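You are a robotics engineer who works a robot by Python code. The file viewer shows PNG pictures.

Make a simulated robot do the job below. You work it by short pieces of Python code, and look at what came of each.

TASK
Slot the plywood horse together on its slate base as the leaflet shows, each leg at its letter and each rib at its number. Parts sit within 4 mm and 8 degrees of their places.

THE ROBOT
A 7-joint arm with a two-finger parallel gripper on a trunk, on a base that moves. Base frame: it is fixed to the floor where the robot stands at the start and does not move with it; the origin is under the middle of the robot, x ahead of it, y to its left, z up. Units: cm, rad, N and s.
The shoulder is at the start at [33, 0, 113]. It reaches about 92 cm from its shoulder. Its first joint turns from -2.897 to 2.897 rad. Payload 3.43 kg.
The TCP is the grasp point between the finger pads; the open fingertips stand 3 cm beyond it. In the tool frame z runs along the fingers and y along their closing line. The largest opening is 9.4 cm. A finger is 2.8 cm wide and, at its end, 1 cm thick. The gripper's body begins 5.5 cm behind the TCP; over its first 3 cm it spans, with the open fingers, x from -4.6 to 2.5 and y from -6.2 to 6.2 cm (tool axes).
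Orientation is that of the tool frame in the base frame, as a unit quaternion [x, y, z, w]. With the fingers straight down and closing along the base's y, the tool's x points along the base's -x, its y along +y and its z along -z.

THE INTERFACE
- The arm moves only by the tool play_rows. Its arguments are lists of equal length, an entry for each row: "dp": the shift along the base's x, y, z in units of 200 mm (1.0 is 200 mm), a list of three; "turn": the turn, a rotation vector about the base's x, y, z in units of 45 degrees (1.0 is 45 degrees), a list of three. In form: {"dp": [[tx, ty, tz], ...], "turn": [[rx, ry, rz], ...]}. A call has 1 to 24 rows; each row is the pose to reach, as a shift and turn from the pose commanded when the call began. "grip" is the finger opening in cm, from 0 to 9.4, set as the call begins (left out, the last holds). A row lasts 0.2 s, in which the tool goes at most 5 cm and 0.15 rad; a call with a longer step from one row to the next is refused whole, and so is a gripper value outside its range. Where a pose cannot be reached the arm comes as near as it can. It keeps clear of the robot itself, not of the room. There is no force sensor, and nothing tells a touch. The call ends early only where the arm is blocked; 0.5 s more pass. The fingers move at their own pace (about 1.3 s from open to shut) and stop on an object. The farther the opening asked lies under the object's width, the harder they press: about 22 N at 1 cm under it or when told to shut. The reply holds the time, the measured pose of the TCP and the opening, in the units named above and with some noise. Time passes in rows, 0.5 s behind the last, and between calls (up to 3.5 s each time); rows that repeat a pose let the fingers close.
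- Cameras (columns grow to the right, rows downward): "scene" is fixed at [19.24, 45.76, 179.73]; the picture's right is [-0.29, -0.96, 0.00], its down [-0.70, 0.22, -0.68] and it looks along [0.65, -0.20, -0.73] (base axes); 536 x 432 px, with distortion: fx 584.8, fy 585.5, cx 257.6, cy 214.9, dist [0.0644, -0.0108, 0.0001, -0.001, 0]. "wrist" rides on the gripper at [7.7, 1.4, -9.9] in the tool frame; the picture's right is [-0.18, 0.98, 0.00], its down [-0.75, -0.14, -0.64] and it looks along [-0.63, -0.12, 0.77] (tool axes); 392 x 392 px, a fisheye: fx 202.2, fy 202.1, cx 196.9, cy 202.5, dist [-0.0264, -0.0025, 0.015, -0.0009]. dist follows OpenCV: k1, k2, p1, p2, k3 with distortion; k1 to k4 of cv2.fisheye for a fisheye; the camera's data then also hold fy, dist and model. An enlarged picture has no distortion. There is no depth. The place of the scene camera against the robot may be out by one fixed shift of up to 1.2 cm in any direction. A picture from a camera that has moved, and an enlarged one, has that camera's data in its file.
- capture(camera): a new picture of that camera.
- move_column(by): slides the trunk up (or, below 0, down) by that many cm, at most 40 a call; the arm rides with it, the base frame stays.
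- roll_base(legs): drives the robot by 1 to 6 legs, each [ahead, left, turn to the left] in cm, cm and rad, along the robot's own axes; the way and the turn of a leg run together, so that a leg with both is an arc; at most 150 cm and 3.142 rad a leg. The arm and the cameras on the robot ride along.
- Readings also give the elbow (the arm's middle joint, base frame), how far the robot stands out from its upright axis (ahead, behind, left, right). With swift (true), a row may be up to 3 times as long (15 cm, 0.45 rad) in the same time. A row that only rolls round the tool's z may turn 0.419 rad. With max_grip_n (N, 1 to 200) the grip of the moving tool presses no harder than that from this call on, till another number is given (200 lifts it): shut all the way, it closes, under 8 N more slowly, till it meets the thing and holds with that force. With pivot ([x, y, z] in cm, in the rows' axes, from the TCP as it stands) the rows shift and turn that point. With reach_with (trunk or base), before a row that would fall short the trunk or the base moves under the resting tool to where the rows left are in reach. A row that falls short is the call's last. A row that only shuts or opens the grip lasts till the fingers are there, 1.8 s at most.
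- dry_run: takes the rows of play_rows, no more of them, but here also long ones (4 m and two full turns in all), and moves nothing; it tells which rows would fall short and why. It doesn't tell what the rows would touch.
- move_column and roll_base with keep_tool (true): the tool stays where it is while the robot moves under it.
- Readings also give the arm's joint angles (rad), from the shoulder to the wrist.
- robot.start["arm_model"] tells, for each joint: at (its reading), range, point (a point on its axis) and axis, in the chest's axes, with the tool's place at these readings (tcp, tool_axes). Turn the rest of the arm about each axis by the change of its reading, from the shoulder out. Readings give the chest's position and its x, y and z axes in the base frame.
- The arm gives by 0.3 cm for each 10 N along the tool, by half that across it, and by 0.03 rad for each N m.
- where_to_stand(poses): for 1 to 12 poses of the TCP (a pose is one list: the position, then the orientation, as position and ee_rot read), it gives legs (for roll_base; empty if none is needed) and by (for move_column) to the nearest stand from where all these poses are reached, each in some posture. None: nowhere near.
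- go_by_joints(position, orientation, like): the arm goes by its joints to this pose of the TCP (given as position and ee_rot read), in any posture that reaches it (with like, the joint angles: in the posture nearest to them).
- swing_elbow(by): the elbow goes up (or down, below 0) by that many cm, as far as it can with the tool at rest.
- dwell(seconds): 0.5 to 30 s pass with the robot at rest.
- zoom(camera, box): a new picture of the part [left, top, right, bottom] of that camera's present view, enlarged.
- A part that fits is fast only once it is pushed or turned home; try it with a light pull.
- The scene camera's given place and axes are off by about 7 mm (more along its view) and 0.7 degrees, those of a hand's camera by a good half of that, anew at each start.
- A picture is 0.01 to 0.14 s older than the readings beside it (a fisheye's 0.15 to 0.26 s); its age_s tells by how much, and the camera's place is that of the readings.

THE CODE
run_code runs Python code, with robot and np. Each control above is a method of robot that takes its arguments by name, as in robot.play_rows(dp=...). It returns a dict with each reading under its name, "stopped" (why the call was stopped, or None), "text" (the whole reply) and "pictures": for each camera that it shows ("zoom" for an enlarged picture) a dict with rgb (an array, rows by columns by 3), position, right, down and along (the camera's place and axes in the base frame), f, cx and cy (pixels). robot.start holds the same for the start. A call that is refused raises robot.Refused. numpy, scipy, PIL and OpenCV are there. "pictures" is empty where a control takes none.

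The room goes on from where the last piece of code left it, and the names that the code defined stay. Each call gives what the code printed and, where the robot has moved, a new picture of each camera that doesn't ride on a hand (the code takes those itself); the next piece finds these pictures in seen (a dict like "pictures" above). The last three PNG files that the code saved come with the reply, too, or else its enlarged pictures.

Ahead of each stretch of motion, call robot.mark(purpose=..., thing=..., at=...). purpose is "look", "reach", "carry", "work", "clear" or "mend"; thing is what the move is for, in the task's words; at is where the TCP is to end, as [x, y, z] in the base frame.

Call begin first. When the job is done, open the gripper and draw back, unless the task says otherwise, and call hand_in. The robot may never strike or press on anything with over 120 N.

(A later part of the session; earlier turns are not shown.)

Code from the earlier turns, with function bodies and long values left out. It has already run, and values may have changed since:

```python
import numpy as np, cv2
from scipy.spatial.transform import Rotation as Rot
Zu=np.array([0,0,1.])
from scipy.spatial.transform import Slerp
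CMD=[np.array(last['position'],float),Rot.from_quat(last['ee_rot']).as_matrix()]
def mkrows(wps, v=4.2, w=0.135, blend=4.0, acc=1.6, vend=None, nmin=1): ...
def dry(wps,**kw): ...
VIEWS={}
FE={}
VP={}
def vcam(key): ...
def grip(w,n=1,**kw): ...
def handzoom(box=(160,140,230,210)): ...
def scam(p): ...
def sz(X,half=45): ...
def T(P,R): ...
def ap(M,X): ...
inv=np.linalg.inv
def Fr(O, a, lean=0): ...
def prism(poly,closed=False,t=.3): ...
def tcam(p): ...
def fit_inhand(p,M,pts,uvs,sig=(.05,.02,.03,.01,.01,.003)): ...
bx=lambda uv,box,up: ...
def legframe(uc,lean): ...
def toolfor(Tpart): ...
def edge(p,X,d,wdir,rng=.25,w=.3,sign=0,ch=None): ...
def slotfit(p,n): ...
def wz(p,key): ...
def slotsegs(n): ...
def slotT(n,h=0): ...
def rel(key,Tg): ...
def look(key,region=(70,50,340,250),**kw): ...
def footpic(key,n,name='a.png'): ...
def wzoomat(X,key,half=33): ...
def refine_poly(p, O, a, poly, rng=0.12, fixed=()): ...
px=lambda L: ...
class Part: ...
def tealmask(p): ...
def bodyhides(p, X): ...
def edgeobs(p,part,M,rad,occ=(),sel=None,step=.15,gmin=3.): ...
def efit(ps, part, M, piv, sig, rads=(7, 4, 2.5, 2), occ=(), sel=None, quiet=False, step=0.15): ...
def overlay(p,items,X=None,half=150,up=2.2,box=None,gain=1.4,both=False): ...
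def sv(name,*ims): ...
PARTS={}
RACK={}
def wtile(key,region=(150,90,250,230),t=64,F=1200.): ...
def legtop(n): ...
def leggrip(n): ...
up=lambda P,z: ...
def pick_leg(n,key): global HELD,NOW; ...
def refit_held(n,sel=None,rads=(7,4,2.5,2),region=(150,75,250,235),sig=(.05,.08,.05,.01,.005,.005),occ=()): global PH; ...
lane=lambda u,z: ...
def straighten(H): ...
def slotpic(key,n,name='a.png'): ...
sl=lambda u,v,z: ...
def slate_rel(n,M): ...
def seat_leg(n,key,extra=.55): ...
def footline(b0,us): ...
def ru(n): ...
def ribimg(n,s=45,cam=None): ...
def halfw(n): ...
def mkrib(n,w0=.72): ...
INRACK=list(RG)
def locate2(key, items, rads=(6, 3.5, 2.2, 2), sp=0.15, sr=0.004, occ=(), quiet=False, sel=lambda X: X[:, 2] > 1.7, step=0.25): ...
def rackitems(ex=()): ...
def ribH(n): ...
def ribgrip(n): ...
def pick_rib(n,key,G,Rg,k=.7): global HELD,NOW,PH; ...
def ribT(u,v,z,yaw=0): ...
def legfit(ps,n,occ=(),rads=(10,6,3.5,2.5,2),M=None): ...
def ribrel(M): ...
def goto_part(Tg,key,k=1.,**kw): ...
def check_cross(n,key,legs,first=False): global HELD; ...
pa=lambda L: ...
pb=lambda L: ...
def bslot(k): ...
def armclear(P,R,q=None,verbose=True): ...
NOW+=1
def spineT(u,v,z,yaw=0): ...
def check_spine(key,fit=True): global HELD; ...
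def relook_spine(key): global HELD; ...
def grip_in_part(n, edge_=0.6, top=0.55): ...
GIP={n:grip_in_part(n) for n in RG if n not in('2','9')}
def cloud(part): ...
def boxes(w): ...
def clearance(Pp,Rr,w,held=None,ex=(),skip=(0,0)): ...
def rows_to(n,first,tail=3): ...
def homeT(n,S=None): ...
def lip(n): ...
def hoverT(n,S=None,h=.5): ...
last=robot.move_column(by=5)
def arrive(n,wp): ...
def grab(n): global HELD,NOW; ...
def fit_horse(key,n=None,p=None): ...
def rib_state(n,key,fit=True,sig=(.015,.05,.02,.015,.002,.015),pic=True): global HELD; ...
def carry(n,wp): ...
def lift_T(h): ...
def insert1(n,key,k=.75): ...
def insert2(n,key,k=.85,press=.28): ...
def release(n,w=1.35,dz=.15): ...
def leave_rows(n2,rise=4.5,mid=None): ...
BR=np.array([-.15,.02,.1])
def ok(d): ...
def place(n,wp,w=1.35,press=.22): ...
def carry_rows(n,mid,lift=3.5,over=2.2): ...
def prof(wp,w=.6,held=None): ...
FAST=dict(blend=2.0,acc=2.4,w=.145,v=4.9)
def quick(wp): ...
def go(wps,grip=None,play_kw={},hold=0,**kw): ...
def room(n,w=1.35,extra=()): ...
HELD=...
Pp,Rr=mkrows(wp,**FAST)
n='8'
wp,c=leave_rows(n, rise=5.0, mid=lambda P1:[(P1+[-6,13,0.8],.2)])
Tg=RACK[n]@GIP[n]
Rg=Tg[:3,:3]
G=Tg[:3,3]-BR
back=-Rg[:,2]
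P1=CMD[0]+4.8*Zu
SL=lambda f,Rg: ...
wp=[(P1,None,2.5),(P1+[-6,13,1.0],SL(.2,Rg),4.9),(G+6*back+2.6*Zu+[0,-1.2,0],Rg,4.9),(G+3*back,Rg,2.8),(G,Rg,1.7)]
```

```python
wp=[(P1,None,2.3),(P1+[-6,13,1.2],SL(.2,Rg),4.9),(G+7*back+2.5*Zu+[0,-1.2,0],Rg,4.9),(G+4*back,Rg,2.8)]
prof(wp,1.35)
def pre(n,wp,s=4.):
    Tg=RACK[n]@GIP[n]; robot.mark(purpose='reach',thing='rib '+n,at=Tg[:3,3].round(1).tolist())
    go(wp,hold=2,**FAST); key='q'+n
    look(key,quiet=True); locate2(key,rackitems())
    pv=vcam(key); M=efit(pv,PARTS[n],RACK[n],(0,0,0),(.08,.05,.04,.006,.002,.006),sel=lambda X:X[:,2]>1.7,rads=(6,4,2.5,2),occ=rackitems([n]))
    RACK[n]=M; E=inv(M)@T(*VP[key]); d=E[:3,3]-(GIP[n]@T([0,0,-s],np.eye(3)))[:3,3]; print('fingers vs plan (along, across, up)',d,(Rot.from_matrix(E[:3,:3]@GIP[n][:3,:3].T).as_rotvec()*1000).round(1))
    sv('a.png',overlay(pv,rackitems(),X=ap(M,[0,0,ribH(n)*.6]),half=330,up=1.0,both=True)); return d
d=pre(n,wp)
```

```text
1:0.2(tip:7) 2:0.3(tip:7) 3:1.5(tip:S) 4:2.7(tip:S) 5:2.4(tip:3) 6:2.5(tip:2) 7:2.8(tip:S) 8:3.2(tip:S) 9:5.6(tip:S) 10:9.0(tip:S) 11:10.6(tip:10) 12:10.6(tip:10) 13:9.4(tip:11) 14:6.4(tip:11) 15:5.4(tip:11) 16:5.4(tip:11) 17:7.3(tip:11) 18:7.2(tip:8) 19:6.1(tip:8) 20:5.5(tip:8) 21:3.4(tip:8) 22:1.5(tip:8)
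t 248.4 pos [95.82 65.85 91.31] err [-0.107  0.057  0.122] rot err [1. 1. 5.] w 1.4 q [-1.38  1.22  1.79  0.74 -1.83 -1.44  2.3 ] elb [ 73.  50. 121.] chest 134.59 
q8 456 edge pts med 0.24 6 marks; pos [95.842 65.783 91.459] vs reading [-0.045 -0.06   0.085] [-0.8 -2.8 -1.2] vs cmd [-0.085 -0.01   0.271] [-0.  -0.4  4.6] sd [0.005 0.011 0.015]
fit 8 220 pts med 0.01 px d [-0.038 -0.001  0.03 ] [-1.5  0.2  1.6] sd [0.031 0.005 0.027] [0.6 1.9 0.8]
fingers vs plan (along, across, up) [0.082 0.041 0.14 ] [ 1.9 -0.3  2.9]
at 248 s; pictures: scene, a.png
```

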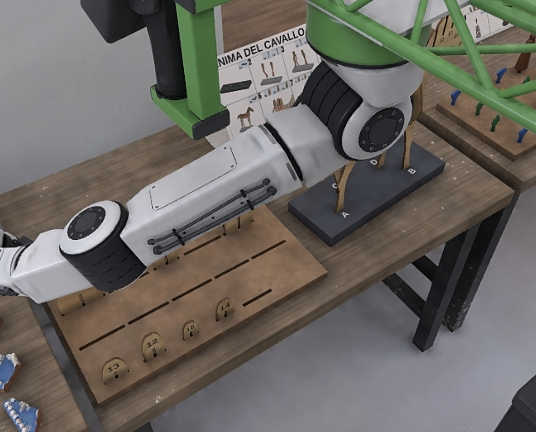

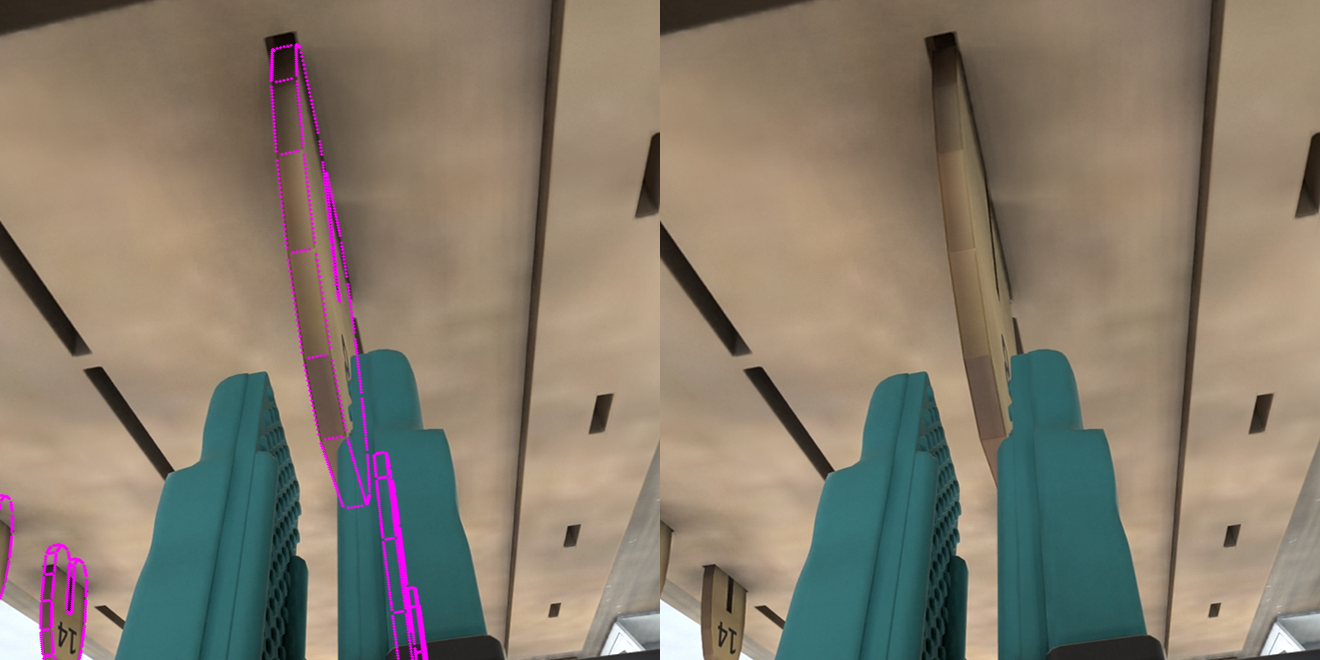

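```python
def fin(n,k=.7):
    Tg=RACK[n]@GIP[n]; key='q'+n; off=k*(VP[key][0]-VIEWS[key]['cmd'][0])+(1-k)*BR
    return arrive(n,[(Tg[:3,3]-off,Tg[:3,:3],1.7)])
d=fin(n)
if ok(d):
    grab(n); HELD=straighten(HELD); C0=CMD[0].copy()
    wp,c=carry_rows(n, lambda P:[(C0+[-1.5,-3,8],0.0),([93,42,105],.2),(P+[-10,18,3.3],.72)],over=2.8); wp=quick(wp); prof(wp,held=n)
```

```text
t 249.5 pos [96.15 64.41 87.59] err [-0.213  0.18   0.117] rot err [ 1. -0.  3.] w 1.4 q [-1.36  1.17  1.84  0.71 -1.85 -1.38  2.32] elb [ 73.  50. 120.] chest 134.81 
p8 373 edge pts med 0.24 5 marks; pos [96.122 64.295 87.636] vs reading [-0.044 -0.116  0.098] [-1.2 -0.2 -1.3] vs cmd [-0.241  0.064  0.163] [ 0.  -0.2  3.2] sd [0.004 0.01  0.017]
fit 8 155 pts med 0.04 px d [ 0.009 -0.003 -0.006] [-0.2 -0.1 -0.2] sd [0.028 0.005 0.023] [0.7 1.8 1. ]
fingers vs plan (along, across, up) [-0.11  -0.111 -0.051] [0.3 0.1 3.4]
t 250.5 pos [96.29 64.44 87.25] err [-0.073  0.21  -0.223] rot err [ 1. -0.  3.] w 0.47 q [-1.36  1.17  1.84  0.7  -1.84 -1.38  2.32] elb [ 74.  50. 119.] chest 134.81 
g8 277 edge pts med 0.24 5 marks; pos [96.192 64.348 87.537] vs reading [-0.045 -0.089  0.196] [-1.1 -1.1 -1.3] vs cmd [-0.171  0.117  0.063] [ 0.3 -1.2  3.2] sd [0.045 0.031 0.027]
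fit 8 114 pts med 0.22 px d [-0.009 -0.016 -0.011] [ 1.2 -0.1  6. ] sd [0.022 0.007 0.021] [0.9 2.6 0.9]
TCP in rib [-3.286 -0.016 10.756] plan [-3.155  0.    10.896]
25 rows; clearance {'tip': (5.21, 'S', 24.8), 'fing': (6.58, 'S', 24.8), 'body': (8.51, 'S', 24.8), 'housing': (10.61, 'S', 24.8), 'camera': (13.69, 'S', 24.8), 'held': (0.74, 'S', 24.8)}
25 rows; clearance {'tip': (7.0, 'S', 22.7), 'fing': (8.55, 'S', 22.7), 'body': (10.52, 'S', 22.7), 'housing': (12.75, 'S', 22.7), 'camera': (15.42, 'S', 22.7), 'held': (2.68, '9', 22.7)}
25 rows: would fall short: row 12, 13, 14, 15, 16, 17, 18, 19, 20, 21, 22, 23, 24 (row 12: joint 4 at its end (1 is at the shoulder); short by 0.6 cm and 0.017 rad; another posture of the arm reaches the last pose; with reach_with the robot looks for a place from which the rows are in reach)
1:11.6(11)/16.7(bod:13) 2:11.4(11)/17.4(tip:11) 3:10.4(11)/16.6(tip:11) 4:7.9(11)/14.1(tip:11) 5:5.3(11)/11.3(tip:11) 6:4.5(11)/9.6(tip:11) 7:4.8(11)/9.5(tip:11) 8:6.3(11)/10.4(tip:11) 9:8.5(11)/12.2(tip:11) 10:9.5(10)/14.4(tip:11) 11:9.3(10)/17.7(tip:11) 12:9.9(10)/18.1(tip:S) 13:9.3(S)/15.5(tip:S) 14:6.4(S)/13.6(tip:S) 15:4.6(S)/12.9(tip:S) 16:4.1(S)/13.0(tip:1) 17:4.4(S)/13.2(tip:1) 18:4.3(S)/12.5(tip:2) 19:4.6(S)/12.4(tip:2) 20:5.2(7)/11.6(tip:S) 21:3.7(S)/8.1(tip:S) 22:2.3(9)/6.6(tip:S) 23:1.6(S)/5.8(tip:S) 24:0.6(S)/5.1(tip:S)
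at 251 s; pictures: scene, a.png
```

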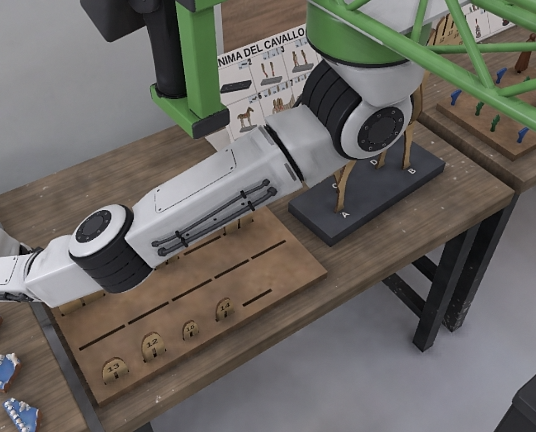

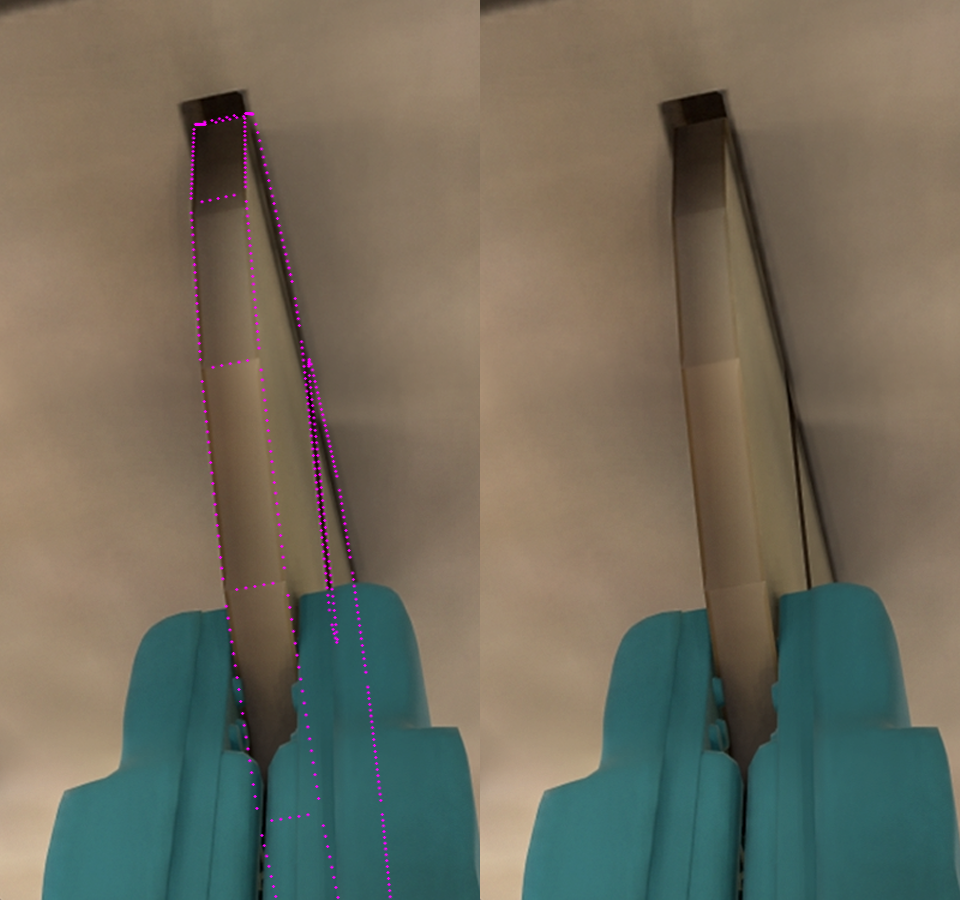

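```python
wp,c=carry_rows(n, lambda P:[(C0+[-1,-3.5,8.5],0.0),([96.5,44,105.5],.12),([106,14,119.5],.5),(P+[-2.5,8,3.2],.88)],over=2.8); wp=quick(wp); prof(wp,held=n)
def qpath(wp,every=2):
    Pp,Rr=mkrows(wp,**FAST); q=np.array(last['joint angles']); out=[]
    for i,(P,R) in enumerate(zip(Pp,Rr)):
        q2,dd=armclear(P,R,q,verbose=False); 
        if i%every==0 or i==len(Pp)-1: print(i+1,P.round(0),q2.round(2),'dq',np.abs(q2-q).max().round(2),'arm-horse',round(dd,1))
        q=q2
qpath(wp)
print([j['range'] for j in robot.start['arm_model']['joints']] if 'joints' in robot.start['arm_model'] else robot.start['arm_model'])
sv('a.png',seen['scene']['rgb'][:50,:50])
```

```text
25 rows; clearance {'tip': (5.21, 'S', 24.8), 'fing': (6.58, 'S', 24.8), 'body': (8.5, 'S', 24.8), 'housing': (10.61, 'S', 24.8), 'camera': (13.69, 'S', 24.8), 'held': (0.74, 'S', 24.8)}
25 rows; clearance {'tip': (6.94, 'S', 22.7), 'fing': (8.48, 'S', 22.7), 'body': (10.45, 'S', 22.7), 'housing': (12.68, 'S', 22.7), 'camera': (15.31, 'S', 22.7), 'held': (2.66, '9', 22.7)}
25 rows: every row is in reach
1:11.6(11)/16.7(bod:13) 2:11.4(11)/17.4(tip:11) 3:10.2(11)/16.4(tip:11) 4:7.7(11)/14.0(tip:11) 5:4.6(11)/11.0(tip:11) 6:2.8(11)/9.1(tip:11) 7:2.8(11)/8.9(tip:11) 8:3.7(11)/9.5(tip:11) 9:5.4(11)/10.8(tip:11) 10:8.0(10)/13.3(tip:11) 11:7.8(10)/16.7(tip:11) 12:8.9(10)/17.5(tip:10) 13:11.2(10)/16.7(tip:S) 14:9.8(S)/15.0(tip:S) 15:8.0(S)/13.5(tip:S) 16:5.5(S)/12.1(tip:1) 17:4.1(S)/11.2(tip:2) 18:3.7(2)/11.0(tip:S) 19:3.9(S)/11.3(tip:S) 20:5.3(4)/11.4(tip:S) 21:3.7(9)/8.0(tip:S) 22:2.3(9)/6.6(tip:S) 23:1.6(S)/5.8(tip:S) 24:0.6(S)/5.1(tip:S)
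1 [96. 64. 89.] [-1.38  1.2   1.84  0.77 -1.84 -1.39  2.28] dq 0.06 arm-horse 45.0
3 [96. 62. 94.] [-1.49  1.27  1.84  1.03 -1.83 -1.41  2.13] dq 0.18 arm-horse 45.0
5 [ 96.  54. 100.] [-1.65  1.34  1.84  1.47 -1.8  -1.36  1.78] dq 0.21 arm-horse 45.0
7 [ 96.  46. 104.] [-1.73  1.4   1.83  1.83 -1.77 -1.28  1.41] dq 0.18 arm-horse 45.0
9 [ 98.  38. 108.] [-1.7   1.44  1.78  2.12 -1.7  -1.19  0.95] dq 0.25 arm-horse 41.5
11 [101.  29. 112.] [-1.54  1.49  1.69  2.34 -1.58 -1.13  0.36] dq 0.31 arm-horse 35.8
13 [104.  21. 116.] [-1.24  1.56  1.54  2.47 -1.46 -1.18 -0.31] dq 0.34 arm-horse 31.7
15 [106.  13. 120.] [-0.82  1.68  1.41  2.48 -1.41 -1.32 -0.96] dq 0.32 arm-horse 29.6
17 [107.   3. 121.] [-0.35  1.77  1.43  2.39 -1.37 -1.52 -1.57] dq 0.27 arm-horse 27.4
19 [108.  -6. 122.] [ 0.03  1.81  1.49  2.14 -1.41 -1.66 -1.94] dq 0.18 arm-horse 27.4
21 [110. -15. 121.] [ 0.31  1.8   1.57  1.81 -1.42 -1.74 -2.08] dq 0.16 arm-horse 21.0
23 [111. -17. 120.] [ 0.36  1.77  1.6   1.75 -1.39 -1.74 -2.11] dq 0.02 arm-horse 18.8
24 [111. -17. 119.] [ 0.36  1.75  1.62  1.75 -1.37 -1.73 -2.12] dq 0.02 arm-horse 18.0
{'at': [-2.63737, 1.51896, 1.12975, 1.83137, -1.63712, -2.00992, 0.80303], 'range': [[-2.86234, 2.86234], [-1.15192, 2.16421], [-2.56563, 2.56563], [0.03491, 2.56563], [-2.86234, 2.86234], [-2.00713, 2.00713], [-3.00197, 3.00197]], 'point': [[0.0, -0.02, 10.02], [0.0, -0.02, 0.02], [-9.73, 5.35, -0.55], [-30.88, 20.89, -0.3], [-27.02, 30.27, 4.4], [-8.31, 40.35, 13.92], [-8.31, 40.35, 6.92]], 'axis': [[0.0, 0.0001, -1.0], [0.4831, 0.8756, 0.0001], [-0.8744, 0.4824, -0.0518], [0.2473, 0.3512, -0.9031], [0.6286, 0.6511, 0.4253], [0.7194, -0.6946, 0.0001], [0.0002, 0.0, -1.0]], 'slides': [False, False, False, False, False, False, False], 'tcp': [-8.31, 40.35, -6.58], 'tool_axes':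 [[-1.0, 0.0001, -0.0002], [0.0001, 1.0, 0.0], [0.0002, 0.0, -1.0]]}
at 251 s; pictures: scene, a.png
```

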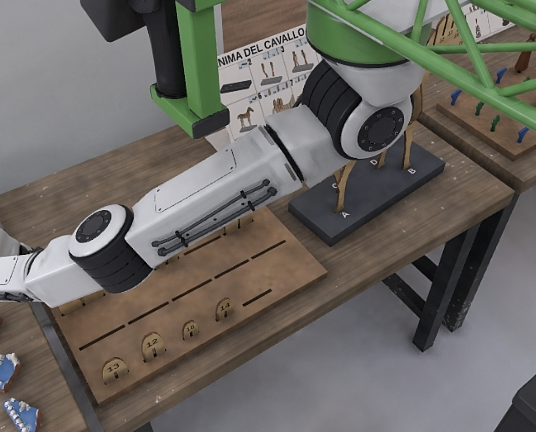

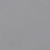

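```python
wp,c=carry_rows(n, lambda P:[(C0+[-1,-3.2,8.8],0.0),([96,44.5,107],.12),([106,14,119.5],.5),(P+[-2.5,8,3.2],.88)],over=2.8); wp=quick(wp); prof(wp,held=n)
if len(mkrows(wp,**FAST)[0])<=24: E=carry(n,wp)
```

```text
25 rows; clearance {'tip': (5.21, 'S', 24.8), 'fing': (6.58, 'S', 24.8), 'body': (8.5, 'S', 24.8), 'housing': (10.61, 'S', 24.8), 'camera': (13.69, 'S', 24.8), 'held': (0.74, 'S', 24.8)}
25 rows; clearance {'tip': (6.95, 'S', 22.7), 'fing': (8.5, 'S', 22.7), 'body': (10.47, 'S', 22.7), 'housing': (12.69, 'S', 22.7), 'camera': (15.32, 'S', 22.7), 'held': (2.67, '9', 22.7)}
25 rows: every row is in reach
1:11.6(11)/16.7(bod:13) 2:11.4(11)/17.4(tip:11) 3:10.4(11)/16.6(tip:11) 4:8.2(11)/14.5(tip:11) 5:5.2(11)/11.8(tip:11) 6:3.3(11)/10.2(tip:11) 7:3.2(11)/10.1(tip:11) 8:4.2(11)/10.9(tip:11) 9:6.2(11)/12.1(tip:11) 10:8.5(11)/14.1(tip:11) 11:8.8(10)/17.1(tip:11) 12:9.6(10)/18.3(tip:10) 13:11.5(10)/17.1(tip:S) 14:9.9(S)/15.3(tip:S) 15:8.2(S)/13.6(tip:S) 16:5.6(S)/12.2(tip:1) 17:4.2(S)/11.2(tip:2) 18:3.6(S)/11.0(tip:S) 19:3.9(S)/11.3(tip:S) 20:5.2(4)/11.4(tip:S) 21:3.7(9)/8.0(tip:S) 22:2.3(9)/6.6(tip:S) 23:1.6(S)/5.8(tip:S) 24:0.6(S)/5.1(tip:S)
t 255.8 pos [110.51 -16.84 118.66] err [-0.347 -0.052  0.08 ] rot err [ 2. -7. -4.] w 0.47 q [ 0.37  1.76  1.61  1.76 -1.37 -1.73 -2.13] elb [111.  12. 142.] chest 134.58 
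spine at [[-9.932, 0.12, 21.427], [8.268, 0.124, 21.436]] [ 3.1 -0.5  0.3]
fit 8 225 pts med 0.24 px d [ 0.008  0.007 -0.005] [-0.  -0.3 -0.8] sd [0.013 0.004 0.017] [0.5 1.4 0.6]
rib 8 vs home: foot (b,-a,up) [-0.153  0.096 12.199] middle [-0.174  0.084 12.199] rot [ 2.2 -3.8 -5.4] | seen-cmd [-0.205  0.175  0.345]
at 256 s; pictures: scene, a.png
```

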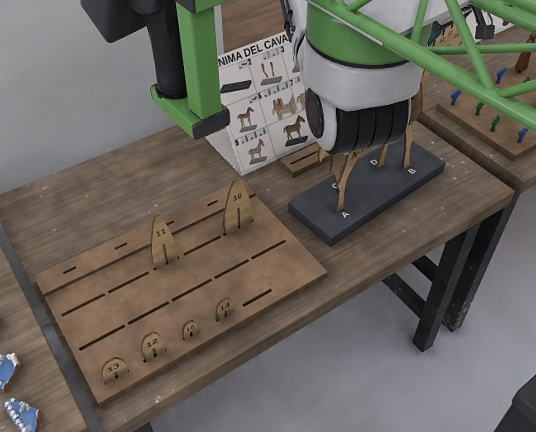

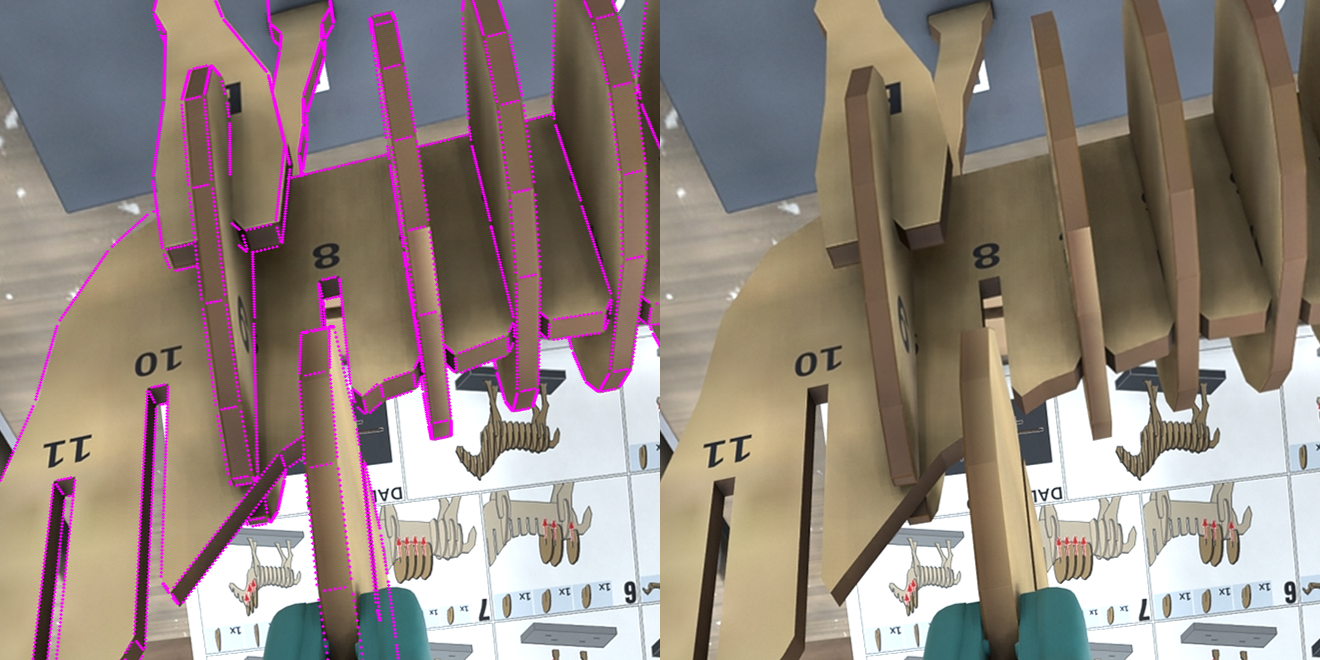

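```python
def seat(n,press=.22):
    E=insert1(n,'h'+n); Pv=VP['i'+n][0]; Pc=VIEWS['i'+n]['cmd'][0]
    if abs(E[2,3]-(ribH(n)/2-1.2))>.35 or (Pv-Pc)[2]>.45 or np.abs(E[:2,3]).max()>.12 or Rot.from_matrix(E[:3,:3]).magnitude()>.025: print('not in'); return False
    E=insert2(n,'i'+n,press=press)
    if abs(E[2,3])>.12: print('not home'); return False
    return True
print(seat('8'))
```

```text
t 258.4 pos [111.   -16.78 110.9 ] err [-0.044 -0.03   0.127] rot err [-3.  5. -3.] w 0.47 q [ 0.38  1.66  1.73  1.74 -1.27 -1.64 -2.16] elb [111.  11. 137.] chest 134.27 
spine at [[-9.894, 0.201, 21.433], [8.304, 0.403, 21.462]] [-2.  -1.6 11.1]
fit 8 163 pts med 0.27 px d [ 0.001 -0.006 -0.008] [ 0.4  0.1 -2.6] sd [0.013 0.005 0.017] [0.6 1.3 1.3]
rib 8 vs home: foot (b,-a,up) [-0.014  0.005  4.089] middle [ 0.016 -0.006  4.088] rot [  2.1   5.5 -10.6] | seen-cmd [0.181 0.225 0.12 ]
t 260.3 pos [110.79 -16.83 106.6 ] err [-0.24  -0.071  0.135] rot err [ 3. -2. -4.] w 0.47 q [ 0.4   1.57  1.79  1.72 -1.18 -1.61 -2.2 ] elb [111.  10. 134.] chest 135.31 
spine at [[-9.877, 0.152, 21.437], [8.322, 0.366, 21.45]] [ 3.2 -0.7 11.8]
fit 8 159 pts med 0.22 px d [0.022 0.003 0.035] [0.5 4.1 3.3] sd [0.027 0.006 0.034] [0.6 3.2 0.9]
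rib 8 vs home: foot (b,-a,up) [-0.029  0.027  0.07 ] middle [-0.032  0.014  0.07 ] rot [ 2.3 -0.7  0.7] | seen-cmd [0.052 0.118 0.33 ]
True
at 260 s; pictures: scene, a.png
```

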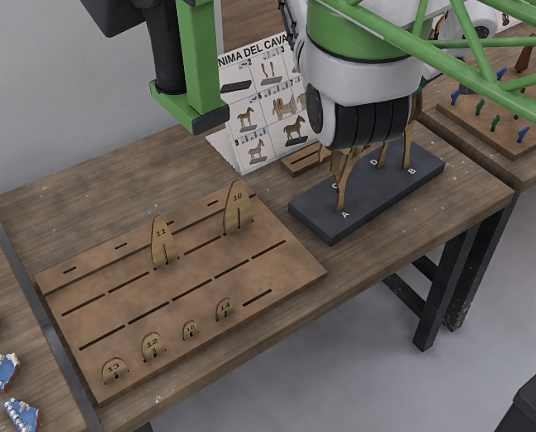

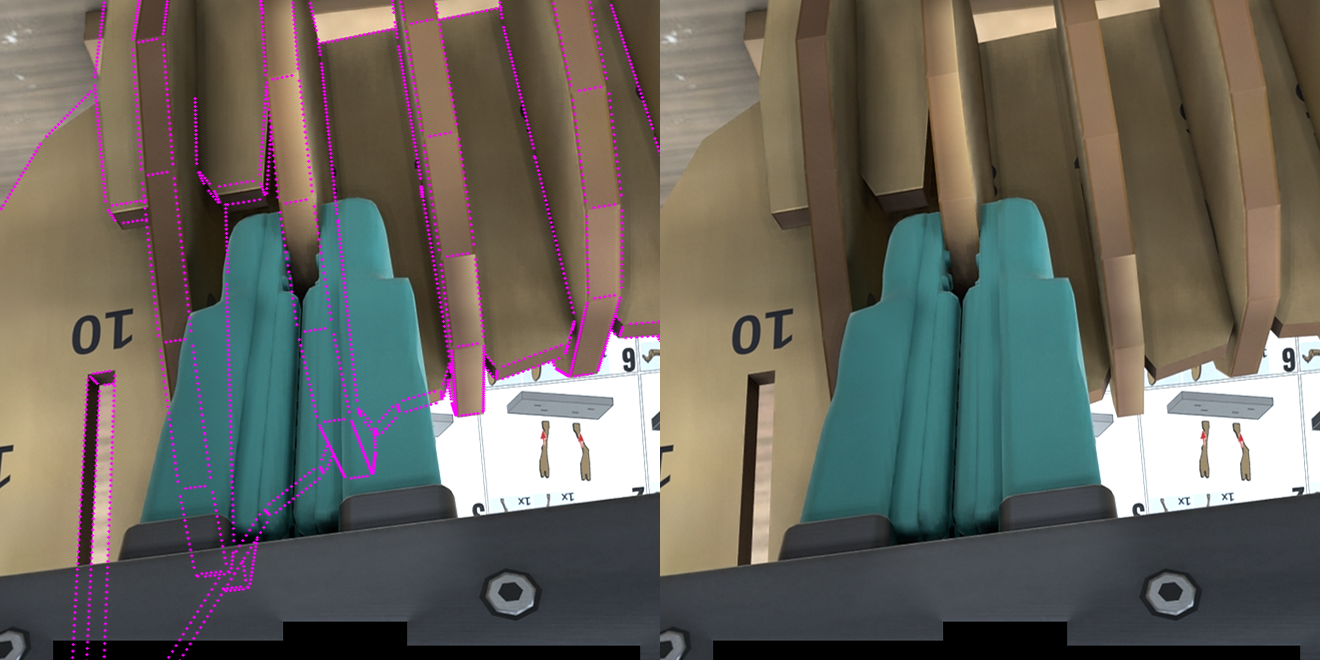

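```python
release('8',w=1.15)
n='10'
Tg=RACK[n]@GIP[n]; Rg=Tg[:3,:3]; G=Tg[:3,3]-BR; back=-Rg[:,2]; P1=CMD[0]-5.0*CMD[1][:,2]
wp=[(P1,None,2.0),(P1+[-3,7,1.5],SL(.08,Rg),4.9),([104,9,109],SL(.5,Rg),4.9),(G+7*back+2.5*Zu+[0,-1.5,0],Rg,4.9),(G+4*back,Rg,2.8)]
for w in wp: print(np.round(w[0],1))
prof(wp,1.2); dry(wp,**FAST); qpath(wp,3)
for k in ['10','11','12','13','14','15']: room(k,1.2,extra=[str(j) for j in range(10,int(k))])
sv('a.png',seen['scene']['rgb'][:50,:50])
```

```text
t 261.0 pos [110.94 -16.62 106.55] err [-0.09   0.139 -0.065] rot err [-5. -4. -4.] w 1.09 q [ 0.39  1.57  1.79  1.72 -1.17 -1.61 -2.2 ] elb [112.  10. 135.] chest 135.29 
[109.1 -17.6 111.1]
[106.1 -10.6 112.6]
[104   9 109]
[106.5  28.9 100.1]
[106.8  29.2  94.9]
1:0.2(tip:8) 2:0.2(tip:8) 3:1.2(tip:9) 4:2.8(tip:8) 5:4.5(tip:4) 6:2.8(tip:3) 7:1.8(tip:2) 8:1.6(tip:2) 9:1.9(tip:1) 10:2.4(tip:S) 11:3.9(tip:S) 12:5.7(tip:S) 13:8.0(tip:10) 14:5.9(tip:10) 15:4.9(tip:10) 16:4.1(tip:10) 17:2.1(tip:10) 18:1.1(tip:10)
18 rows: would fall short: row 11, 12, 13, 14, 15, 16, 17, 18 (row 11: the arm would meet the robot's body; short by 0.4 cm and 0.017 rad; another posture of the arm reaches the last pose; with reach_with the robot looks for a place from which the rows are in reach)
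1 [110. -17. 108.] [ 0.4   1.59  1.76  1.74 -1.2  -1.63 -2.21] dq 0.03 arm-horse 12.9
4 [107. -13. 112.] [ 0.31  1.66  1.71  1.95 -1.25 -1.67 -2.23] dq 0.15 arm-horse 18.6
7 [105.  -1. 111.] [-0.07  1.73  1.77  2.37 -1.12 -1.46 -1.95] dq 0.14 arm-horse 18.2
10 [104.  10. 108.] [-0.54  1.9   1.97  2.54 -0.94 -0.94 -1.4 ] dq 0.22 arm-horse 19.4
13 [105.  20. 104.] [-0.57  2.14  2.45  2.34 -0.75 -0.2  -0.96] dq 0.23 arm-horse 23.2
16 [107.  29.  99.] [-0.47  2.1   2.76  2.08 -0.43  0.2  -0.85] dq 0.07 arm-horse 29.4
18 [107.  29.  95.] [-0.47  1.97  2.77  1.99 -0.39  0.17 -0.83] dq 0.06 arm-horse 28.6
10 {'tip+': (0.56, 'S'), 'tip-': (0.59, 'S'), 'fing+': (1.72, 'S'), 'fing-': (1.74, 'S'), 'body': (1.35, 'S'), 'housing': (2.3, 'S'), 'camera': (9.08, 'S')}
11 {'tip+': (0.57, 'S'), 'tip-': (0.6, 'S'), 'fing+': (0.87, '10'), 'fing-': (1.77, 'S'), 'body': (1.31, 'S'), 'housing': (3.2, 'S'), 'camera': (9.04, 'S')}
12 {'tip+': (0.58, 'S'), 'tip-': (0.6, 'S'), 'fing+': (0.83, 'S'), 'fing-': (0.6, 'S'), 'body': (4.07, 'S'), 'housing': (7.07, 'S'), 'camera': (7.96, 'S')}
13 {'tip+': (0.61, 'S'), 'tip-': (0.63, 'S'), 'fing+': (0.4, '12'), 'fing-': (0.87, 'S'), 'body': (4.07, 'S'), 'housing': (7.07, 'S'), 'camera': (7.96, 'S')}
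14 {'tip+': (0.64, 'S'), 'tip-': (0.67, 'S'), 'fing+': (0.2, '13'), 'fing-': (1.03, 'S'), 'body': (2.21, 'S'), 'housing': (5.21, 'S'), 'camera': (6.62, 'S')}
15 {'tip+': (0.69, 'S'), 'tip-': (0.71, 'S'), 'fing+': (0.2, '14'), 'fing-': (1.01, 'S'), 'body': (0.83, '13'), 'housing': (2.42, 'S'), 'camera': (4.99, '13')}
at 261 s; pictures: scene, a.png
```

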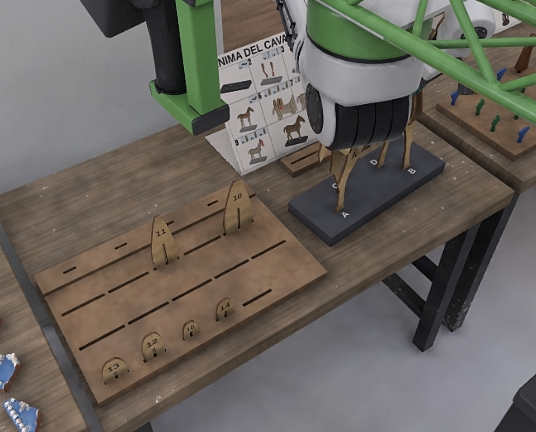

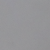

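```python
for mids in ([(P1+[-1,7,2.5],.15),([108,8,113],.6),([107,22,106],.92)],[(P1+[-1,7,2.5],.25),([108,6,113],.7),([107,20,106],1.0)],[(P1+[-1,7,2.5],.1),([109,10,115],.5),([107,26,108],.85)]):
    wp=[(P1,None,2.0)]+[(np.array(p,float),SL(f,Rg),4.9) for p,f in mids]+[(G+7*back+1.5*Zu+[0,-1.,0],Rg,4.9),(G+4*back,Rg,2.8)]
    prof(wp,1.2); dry(wp,**FAST); qpath(wp,3); print()
sv('a.png',seen['scene']['rgb'][:50,:50])
```

```text
1:0.2(tip:8) 2:0.2(tip:8) 3:1.2(tip:9) 4:2.8(tip:9) 5:4.6(tip:7) 6:3.9(tip:3) 7:3.4(tip:S) 8:3.4(tip:S) 9:3.7(tip:S) 10:4.6(tip:1) 11:5.5(tip:S) 12:6.8(tip:S) 13:8.4(tip:S) 14:8.9(tip:10) 15:5.8(tip:10) 16:4.1(tip:10) 17:2.3(tip:10) 18:1.1(tip:10)
18 rows: every row is in reach
1 [110. -17. 108.] [ 0.4   1.59  1.76  1.74 -1.2  -1.63 -2.21] dq 0.03 arm-horse 12.9
4 [108. -14. 113.] [ 0.29  1.67  1.71  1.94 -1.25 -1.64 -2.14] dq 0.14 arm-horse 18.0
7 [108.  -3. 113.] [-0.12  1.75  1.7   2.29 -1.18 -1.4  -1.72] dq 0.17 arm-horse 19.6
10 [108.   8. 113.] [-0.6   1.83  1.77  2.41 -1.22 -0.97 -1.  ] dq 0.28 arm-horse 21.7
13 [107.  19. 108.] [-0.98  1.79  2.03  2.25 -1.54 -0.64  0.18] dq 0.47 arm-horse 24.4
16 [107.  29.  99.] [-1.19  1.56  2.15  1.95 -1.76 -0.78  1.06] dq 0.2 arm-horse 29.4
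18 [107.  29.  95.] [-1.17  1.48  2.2   1.86 -1.73 -0.75  1.12] dq 0.04 arm-horse 28.6

1:0.2(tip:8) 2:0.2(tip:8) 3:1.1(tip:9) 4:2.2(tip:9) 5:3.5(tip:8) 6:4.8(tip:5) 7:4.1(tip:3) 8:3.4(tip:S) 9:3.4(tip:S) 10:3.5(tip:2) 11:4.0(tip:S) 12:4.7(tip:S) 13:5.3(tip:S) 14:6.9(tip:S) 15:8.5(tip:10) 16:5.4(tip:10) 17:4.1(tip:10) 18:2.3(tip:10) 19:1.1(tip:10)
19 rows: every row is in reach
1 [110. -17. 108.] [ 0.4   1.59  1.76  1.74 -1.2  -1.64 -2.21] dq 0.03 arm-horse 12.9
4 [109. -15. 112.] [ 0.33  1.66  1.72  1.9  -1.24 -1.63 -2.13] dq 0.1 arm-horse 17.1
7 [108.  -7. 114.] [ 0.01  1.74  1.69  2.21 -1.19 -1.43 -1.74] dq 0.15 arm-horse 20.2
10 [108.   2. 113.] [-0.42  1.8   1.74  2.37 -1.21 -1.07 -1.12] dq 0.25 arm-horse 20.4
13 [107.  14. 109.] [-0.84  1.79  1.95  2.29 -1.46 -0.71 -0.04] dq 0.43 arm-horse 21.9
16 [107.  25. 102.] [-1.14  1.6   2.1   2.04 -1.72 -0.78  0.91] dq 0.18 arm-horse 27.2
19 [107.  29.  95.] [-1.18  1.46  2.19  1.86 -1.71 -0.77  1.11] dq 0.04 arm-horse 28.6

1:0.2(tip:8) 2:0.2(tip:8) 3:1.1(tip:9) 4:2.7(tip:8) 5:4.5(tip:7) 6:4.2(tip:S) 7:4.1(tip:S) 8:4.5(tip:S) 9:5.8(tip:S) 10:7.6(tip:S) 11:9.1(tip:S) 12:10.9(tip:S) 13:12.7(tip:S) 14:10.7(tip:10) 15:7.1(tip:10) 16:4.3(tip:10) 17:2.2(tip:10) 18:1.1(tip:10)
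18 rows: every row is in reach
1 [110. -17. 108.] [ 0.4   1.59  1.76  1.74 -1.2  -1.63 -2.21] dq 0.03 arm-horse 12.9
4 [109. -14. 113.] [ 0.3   1.67  1.71  1.92 -1.26 -1.66 -2.18] dq 0.13 arm-horse 17.8
7 [109.  -1. 114.] [-0.16  1.76  1.68  2.3  -1.2  -1.43 -1.76] dq 0.18 arm-horse 20.5
10 [109.  11. 114.] [-0.74  1.82  1.71  2.4  -1.27 -1.   -0.94] dq 0.32 arm-horse 24.1
13 [107.  23. 109.] [-1.14  1.73  1.93  2.24 -1.57 -0.77  0.22] dq 0.43 arm-horse 28.3
16 [107.  29.  99.] [-1.23  1.5   2.08  1.95 -1.71 -0.86  1.04] dq 0.19 arm-horse 29.7
18 [107.  29.  95.] [-1.21  1.42  2.14  1.86 -1.67 -0.83  1.1 ] dq 0.04 arm-horse 28.6
at 261 s; pictures: scene, a.png
```

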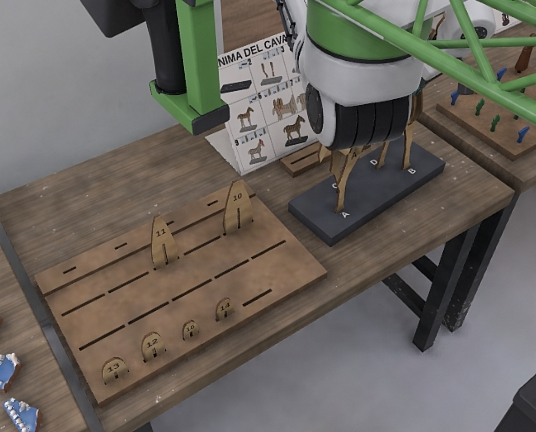

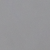

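```python
P1=CMD[0]-5.6*CMD[1][:,2]
wp=[(P1,None,2.0),(P1+[-.8,7,2.2],SL(.1,Rg),4.6),(np.array([109,10,115.]),SL(.5,Rg),4.6),(np.array([107,26,108.]),SL(.85,Rg),3.8),(G+7*back+1.5*Zu+[0,-1.,0],Rg,4.2),(G+4.2*back,Rg,2.4)]
prof(wp,1.2); dry(wp,**FAST)
d=pre(n,wp,s=4.2)
```

```text
1:0.2(tip:8) 2:0.2(tip:8) 3:1.1(tip:9) 4:2.5(tip:9) 5:4.3(tip:8) 6:4.5(tip:3) 7:4.3(tip:S) 8:4.4(tip:S) 9:5.2(tip:2) 10:6.7(tip:1) 11:8.3(tip:S) 12:9.5(tip:S) 13:10.9(tip:S) 14:12.3(tip:S) 15:12.0(tip:10) 16:9.7(tip:10) 17:6.6(tip:10) 18:4.1(tip:10) 19:2.3(tip:10) 20:1.3(tip:10)
20 rows: every row is in reach
t 266.2 pos [106.54  29.24  95.06] err [-0.269 -0.064 -0.048] rot err [ 0. -4.  0.] w 1.09 q [-1.33  1.21  1.97  1.87 -1.49 -1.09  1.1 ] elb [ 74.  50. 121.] chest 135.35 
q10 179 edge pts med 0.23 17 marks; pos [106.535  29.309  95.162] vs reading [-0.002 -0.008  0.081] [-0.7 -1.2  0.6] vs cmd [-0.274  0.005  0.054] [ 0.1 -4.9  1.9] sd [0.007 0.015 0.021]
fit 10 299 pts med 0.23 px d [-0.018  0.002 -0.007] [-1.1  0.   3.5] sd [0.032 0.005 0.036] [0.5 2.  0.7]
fingers vs plan (along, across, up) [-0.004 -0.129 -0.04 ] [ 5.9 -1.3 -1.6]
at 266 s; pictures: scene, a.png
```

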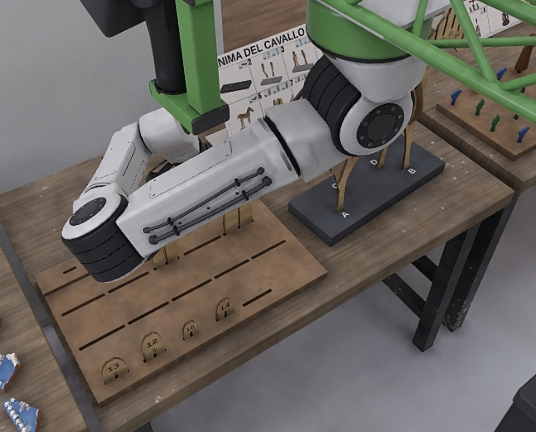

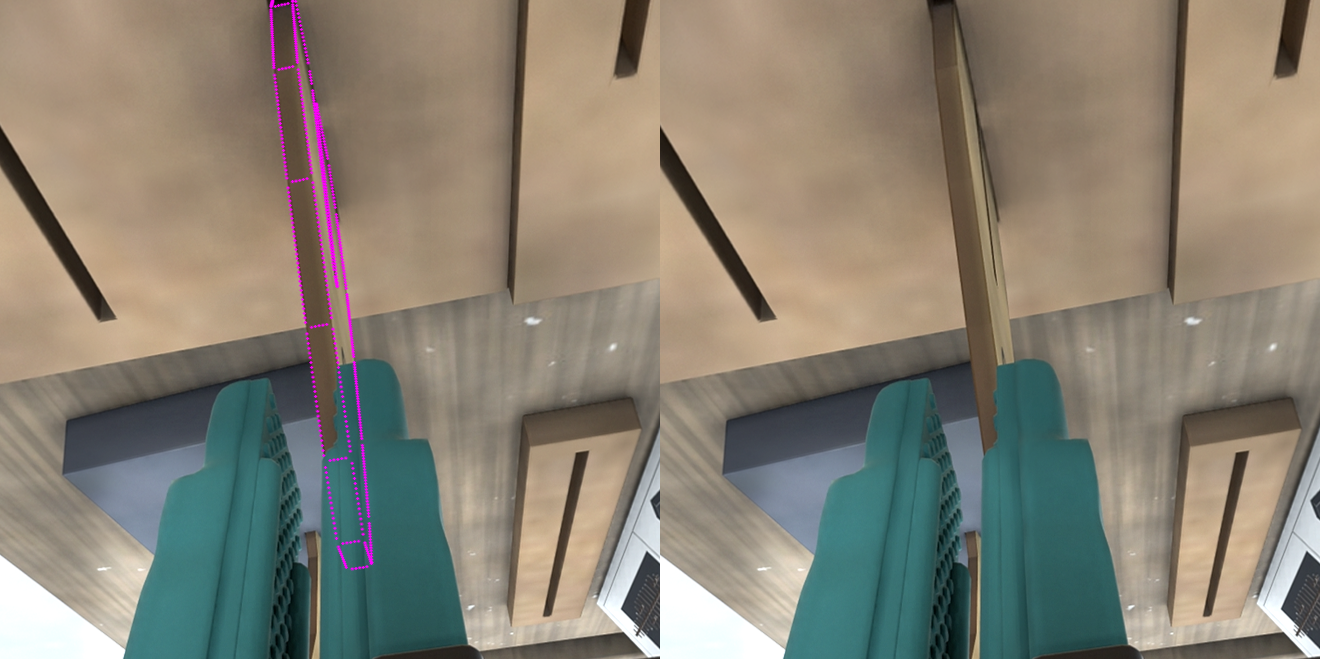

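```python
def arrive(n,wp,w=None):
    Tg=RACK[n]@GIP[n]; robot.mark(purpose='reach',thing='rib '+n,at=Tg[:3,3].round(1).tolist())
    go(wp,hold=2,grip=w,**FAST); key='p'+n
    look(key,quiet=True); locate2(key,rackitems())
    pv=vcam(key); M=efit(pv,PARTS[n],RACK[n],(0,0,0),(.05,.05,.03,.005,.002,.005),sel=lambda X:X[:,2]>1.7,rads=(4,2.5,2),occ=rackitems([n]))
    RACK[n]=M; E=inv(M)@T(*VP[key]); d=E[:3,3]-GIP[n][:3,3]; print('fingers vs plan (along, across, up)',d,(Rot.from_matrix(E[:3,:3]@GIP[n][:3,:3].T).as_rotvec()*1000).round(1)); return d
def fin(n,k=.8,w=None):
    Tg=RACK[n]@GIP[n]; key='q'+n; off=k*(VP[key][0]-VIEWS[key]['cmd'][0])+(1-k)*BR; G=Tg[:3,3]-off
    return arrive(n,[(G-3*Tg[:3,2],Tg[:3,:3],.8),(G,Tg[:3,:3],1.6)],w)
d=fin(n,w=1.5)
if ok(d):
    grab(n); HELD=straighten(HELD); C0=CMD[0].copy()
    wp,c=carry_rows(n, lambda P:[([107.3,24,110],.1),([108.5,11,123],.5),(P+[-3.2,9,3.0],.9)],over=2.8); wp=quick(wp); prof(wp,held=n); qpath(wp,3); print(lip('10'),lip('11'),lip('12'),wp[-1][0])
```

```text
t 267.5 pos [107.3   27.43  91.32] err [-0.116 -0.203 -0.012] rot err [ 1. -5. -3.] w 1.48 q [-1.28  1.15  2.02  1.81 -1.43 -1.04  1.09] elb [ 76.  49. 119.] chest 135.35 
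p10 178 edge pts med 0.02 14 marks; pos [107.262  27.561  91.536] vs reading [0.002 0.102 0.231] [ 0.5 -1.1  1.2] vs cmd [-0.154 -0.072  0.204] [ 1.2 -5.3 -0.9] sd [0.005 0.016 0.024]
fit 10 297 pts med 0.02 px d [ 0.004  0.    -0.008] [0.1 0.1 0.1] sd [0.025 0.004 0.026] [0.4 1.9 0.7]
fingers vs plan (along, across, up) [0.099 0.069 0.149] [ 5.4 -0.4 -1. ]
t 268.6 pos [107.23  27.46  91.35] err [-0.186 -0.173  0.018] rot err [-0. -2.  0.] w 0.49 q [-1.28  1.15  2.02  1.81 -1.44 -1.04  1.09] elb [ 76.  50. 119.] chest 135.35 
Traceback (most recent call last):
  File "code137", line 12, in <module>
    grab(n); HELD=straighten(HELD); C0=CMD[0].copy()
    ~~~~^^^
  File "code99", line 13, in grab
    if INRACK: locate2(key,rackitems(),occ=[(PARTS[n],RACK[n])])
               ~~~~~~~^^^^^^^^^^^^^^^^^^^^^^^^^^^^^^^^^^^^^^^^^^
  File "code72", line 15, in locate2
    X,uv,n,w=[np.concatenate([o[i] for o in O]) for i in range(4)]; cc=max(rad/4,.6)
              ~~~~~~~~~~~~~~^^^^^^^^^^^^^^^^^^^
ValueError: need at least one array to concatenate
at 269 s; pictures: scene, 2149_zoom.png, 2150_zoom.png, 2151_zoom.png
```

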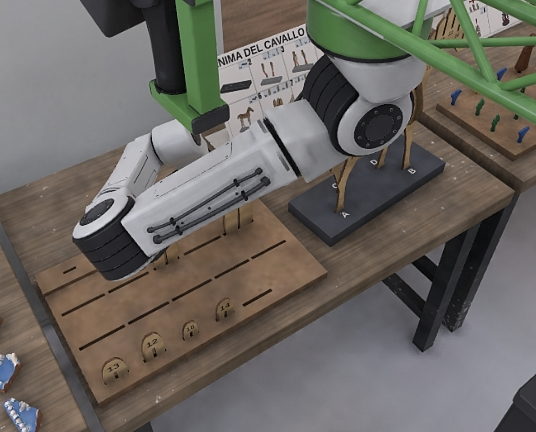

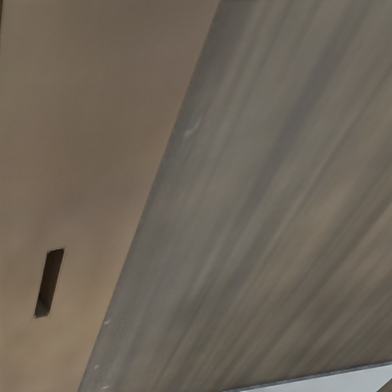

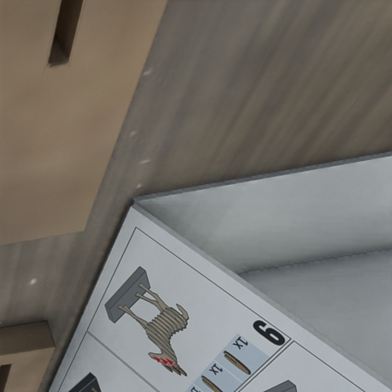

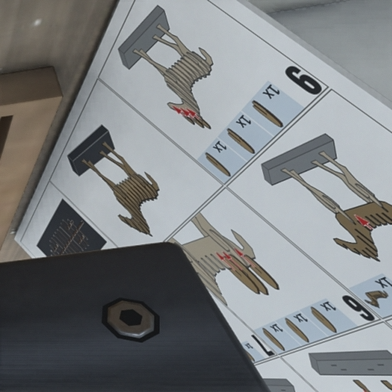

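```python
def grabfit(n):
    global HELD
    key='g'+n
    try:
        if INRACK: locate2(key,rackitems(),occ=[(PARTS[n],RACK[n])])
    except ValueError: print('no rack ribs in view', VP[key][0]-VIEWS[key]['cmd'][0])
    HELD=inv(T(*VP[key]))@RACK[n]
    HELD=refit_held(n,sel=lambda X:X[:,2]>1.7,rads=(14,8,4,2.5,2),sig=(.05,.15,.05,.015,.003,.015),region=(150,75,250,235)); print('TCP in rib',inv(HELD)[:3,3],'plan',GIP[n][:3,3])
    sv('a.png',overlay(PH,[(PARTS[n],HELD)],box=(100,150,500,900),up=1.2,both=True))
def grab(n):
    global NOW
    grip(0); INRACK.remove(n); NOW+=1
    if 'rib'+n in FE: FE['rib'+n]['gone']=NOW
    look('g'+n,quiet=True); grabfit(n)
print(INRACK); grabfit(n)
HELD=straighten(HELD); C0=CMD[0].copy()
wp,c=carry_rows(n, lambda P:[([107.3,24,110],.1),([108.5,11,123],.5),(P+[-3.2,9,3.0],.9)],over=2.8); wp=quick(wp); prof(wp,held=n); qpath(wp,3); print(lip('10'),lip('11'),lip('12'),wp[-1][0])
```

```text
['11', '13', '12', '15', '14']
no rack ribs in view [-0.139 -0.135  0.137]
fit 10 253 pts med 0.01 px d [ 0.023  0.107 -0.016] [-5.1 -0.5 -3.4] sd [0.032 0.006 0.04 ] [0.5 2.6 0.6]
TCP in rib [-3.014 -0.036 14.731] plan [-3.155  0.    14.635]
21 rows; clearance {'tip': (8.38, 'S', 20.7), 'fing': (10.65, 'S', 20.7), 'body': (10.32, '11', 0.0), 'housing': (8.82, '11', 0.0), 'camera': (1.32, '11', 0.0), 'held': (0.66, 'S', 20.7)}
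21 rows; clearance {'tip': (10.0, 'S', 19.0), 'fing': (12.34, 'S', 19.0), 'body': (12.07, '11', 2.0), 'housing': (11.07, '11', 2.0), 'camera': (3.83, '11', 2.0), 'held': (2.0, 'S', 19.0)}
21 rows: every row is in reach
1:11.8(11)/1.6(cam:11) 2:12.1(11)/2.7(cam:11) 3:12.7(11)/5.0(cam:11) 4:13.1(S)/8.9(cam:11) 5:11.8(S)/13.6(cam:11) 6:10.7(S)/15.1(tip:S) 7:9.7(S)/14.5(tip:S) 8:8.9(S)/14.4(tip:S) 9:8.0(S)/14.5(tip:S) 10:7.3(S)/15.0(tip:S) 11:6.0(1)/15.7(tip:1) 12:5.5(2)/16.0(tip:2) 13:5.7(2)/16.9(tip:S) 14:7.4(S)/18.6(tip:S) 15:9.9(9)/17.2(tip:S) 16:6.7(S)/14.1(tip:S) 17:3.4(S)/11.3(tip:S) 18:2.0(S)/10.0(tip:S) 19:1.2(S)/9.1(tip:S) 20:0.5(S)/8.1(tip:S)
1 [107.  28.  93.] [-1.28  1.18  1.99  1.84 -1.46 -1.06  1.07] dq 0.03 arm-horse 26.6
4 [107.  26. 103.] [-1.27  1.31  1.84  2.06 -1.51 -1.14  0.77] dq 0.15 arm-horse 27.8
7 [108.  20. 114.] [-1.13  1.46  1.59  2.3  -1.51 -1.19  0.07] dq 0.32 arm-horse 29.5
10 [108.  11. 123.] [-0.76  1.69  1.35  2.39 -1.48 -1.34 -0.86] dq 0.3 arm-horse 31.8
13 [109.  -2. 128.] [-0.21  1.94  1.36  2.18 -1.55 -1.53 -1.6 ] dq 0.19 arm-horse 33.9
16 [111. -16. 132.] [ 0.28  2.03  1.52  1.71 -1.62 -1.7  -1.91] dq 0.18 arm-horse 28.8
19 [113. -22. 130.] [ 0.47  1.98  1.62  1.48 -1.58 -1.72 -1.94] dq 0.01 arm-horse 25.1
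20 [113. -22. 129.] [ 0.47  1.97  1.64  1.49 -1.57 -1.71 -1.95] dq 0.02 arm-horse 24.0
17.69666936222923 20.303667763193825 23.640347386777925 [113.044 -21.514 128.891]
at 269 s; pictures: scene, a.png
```

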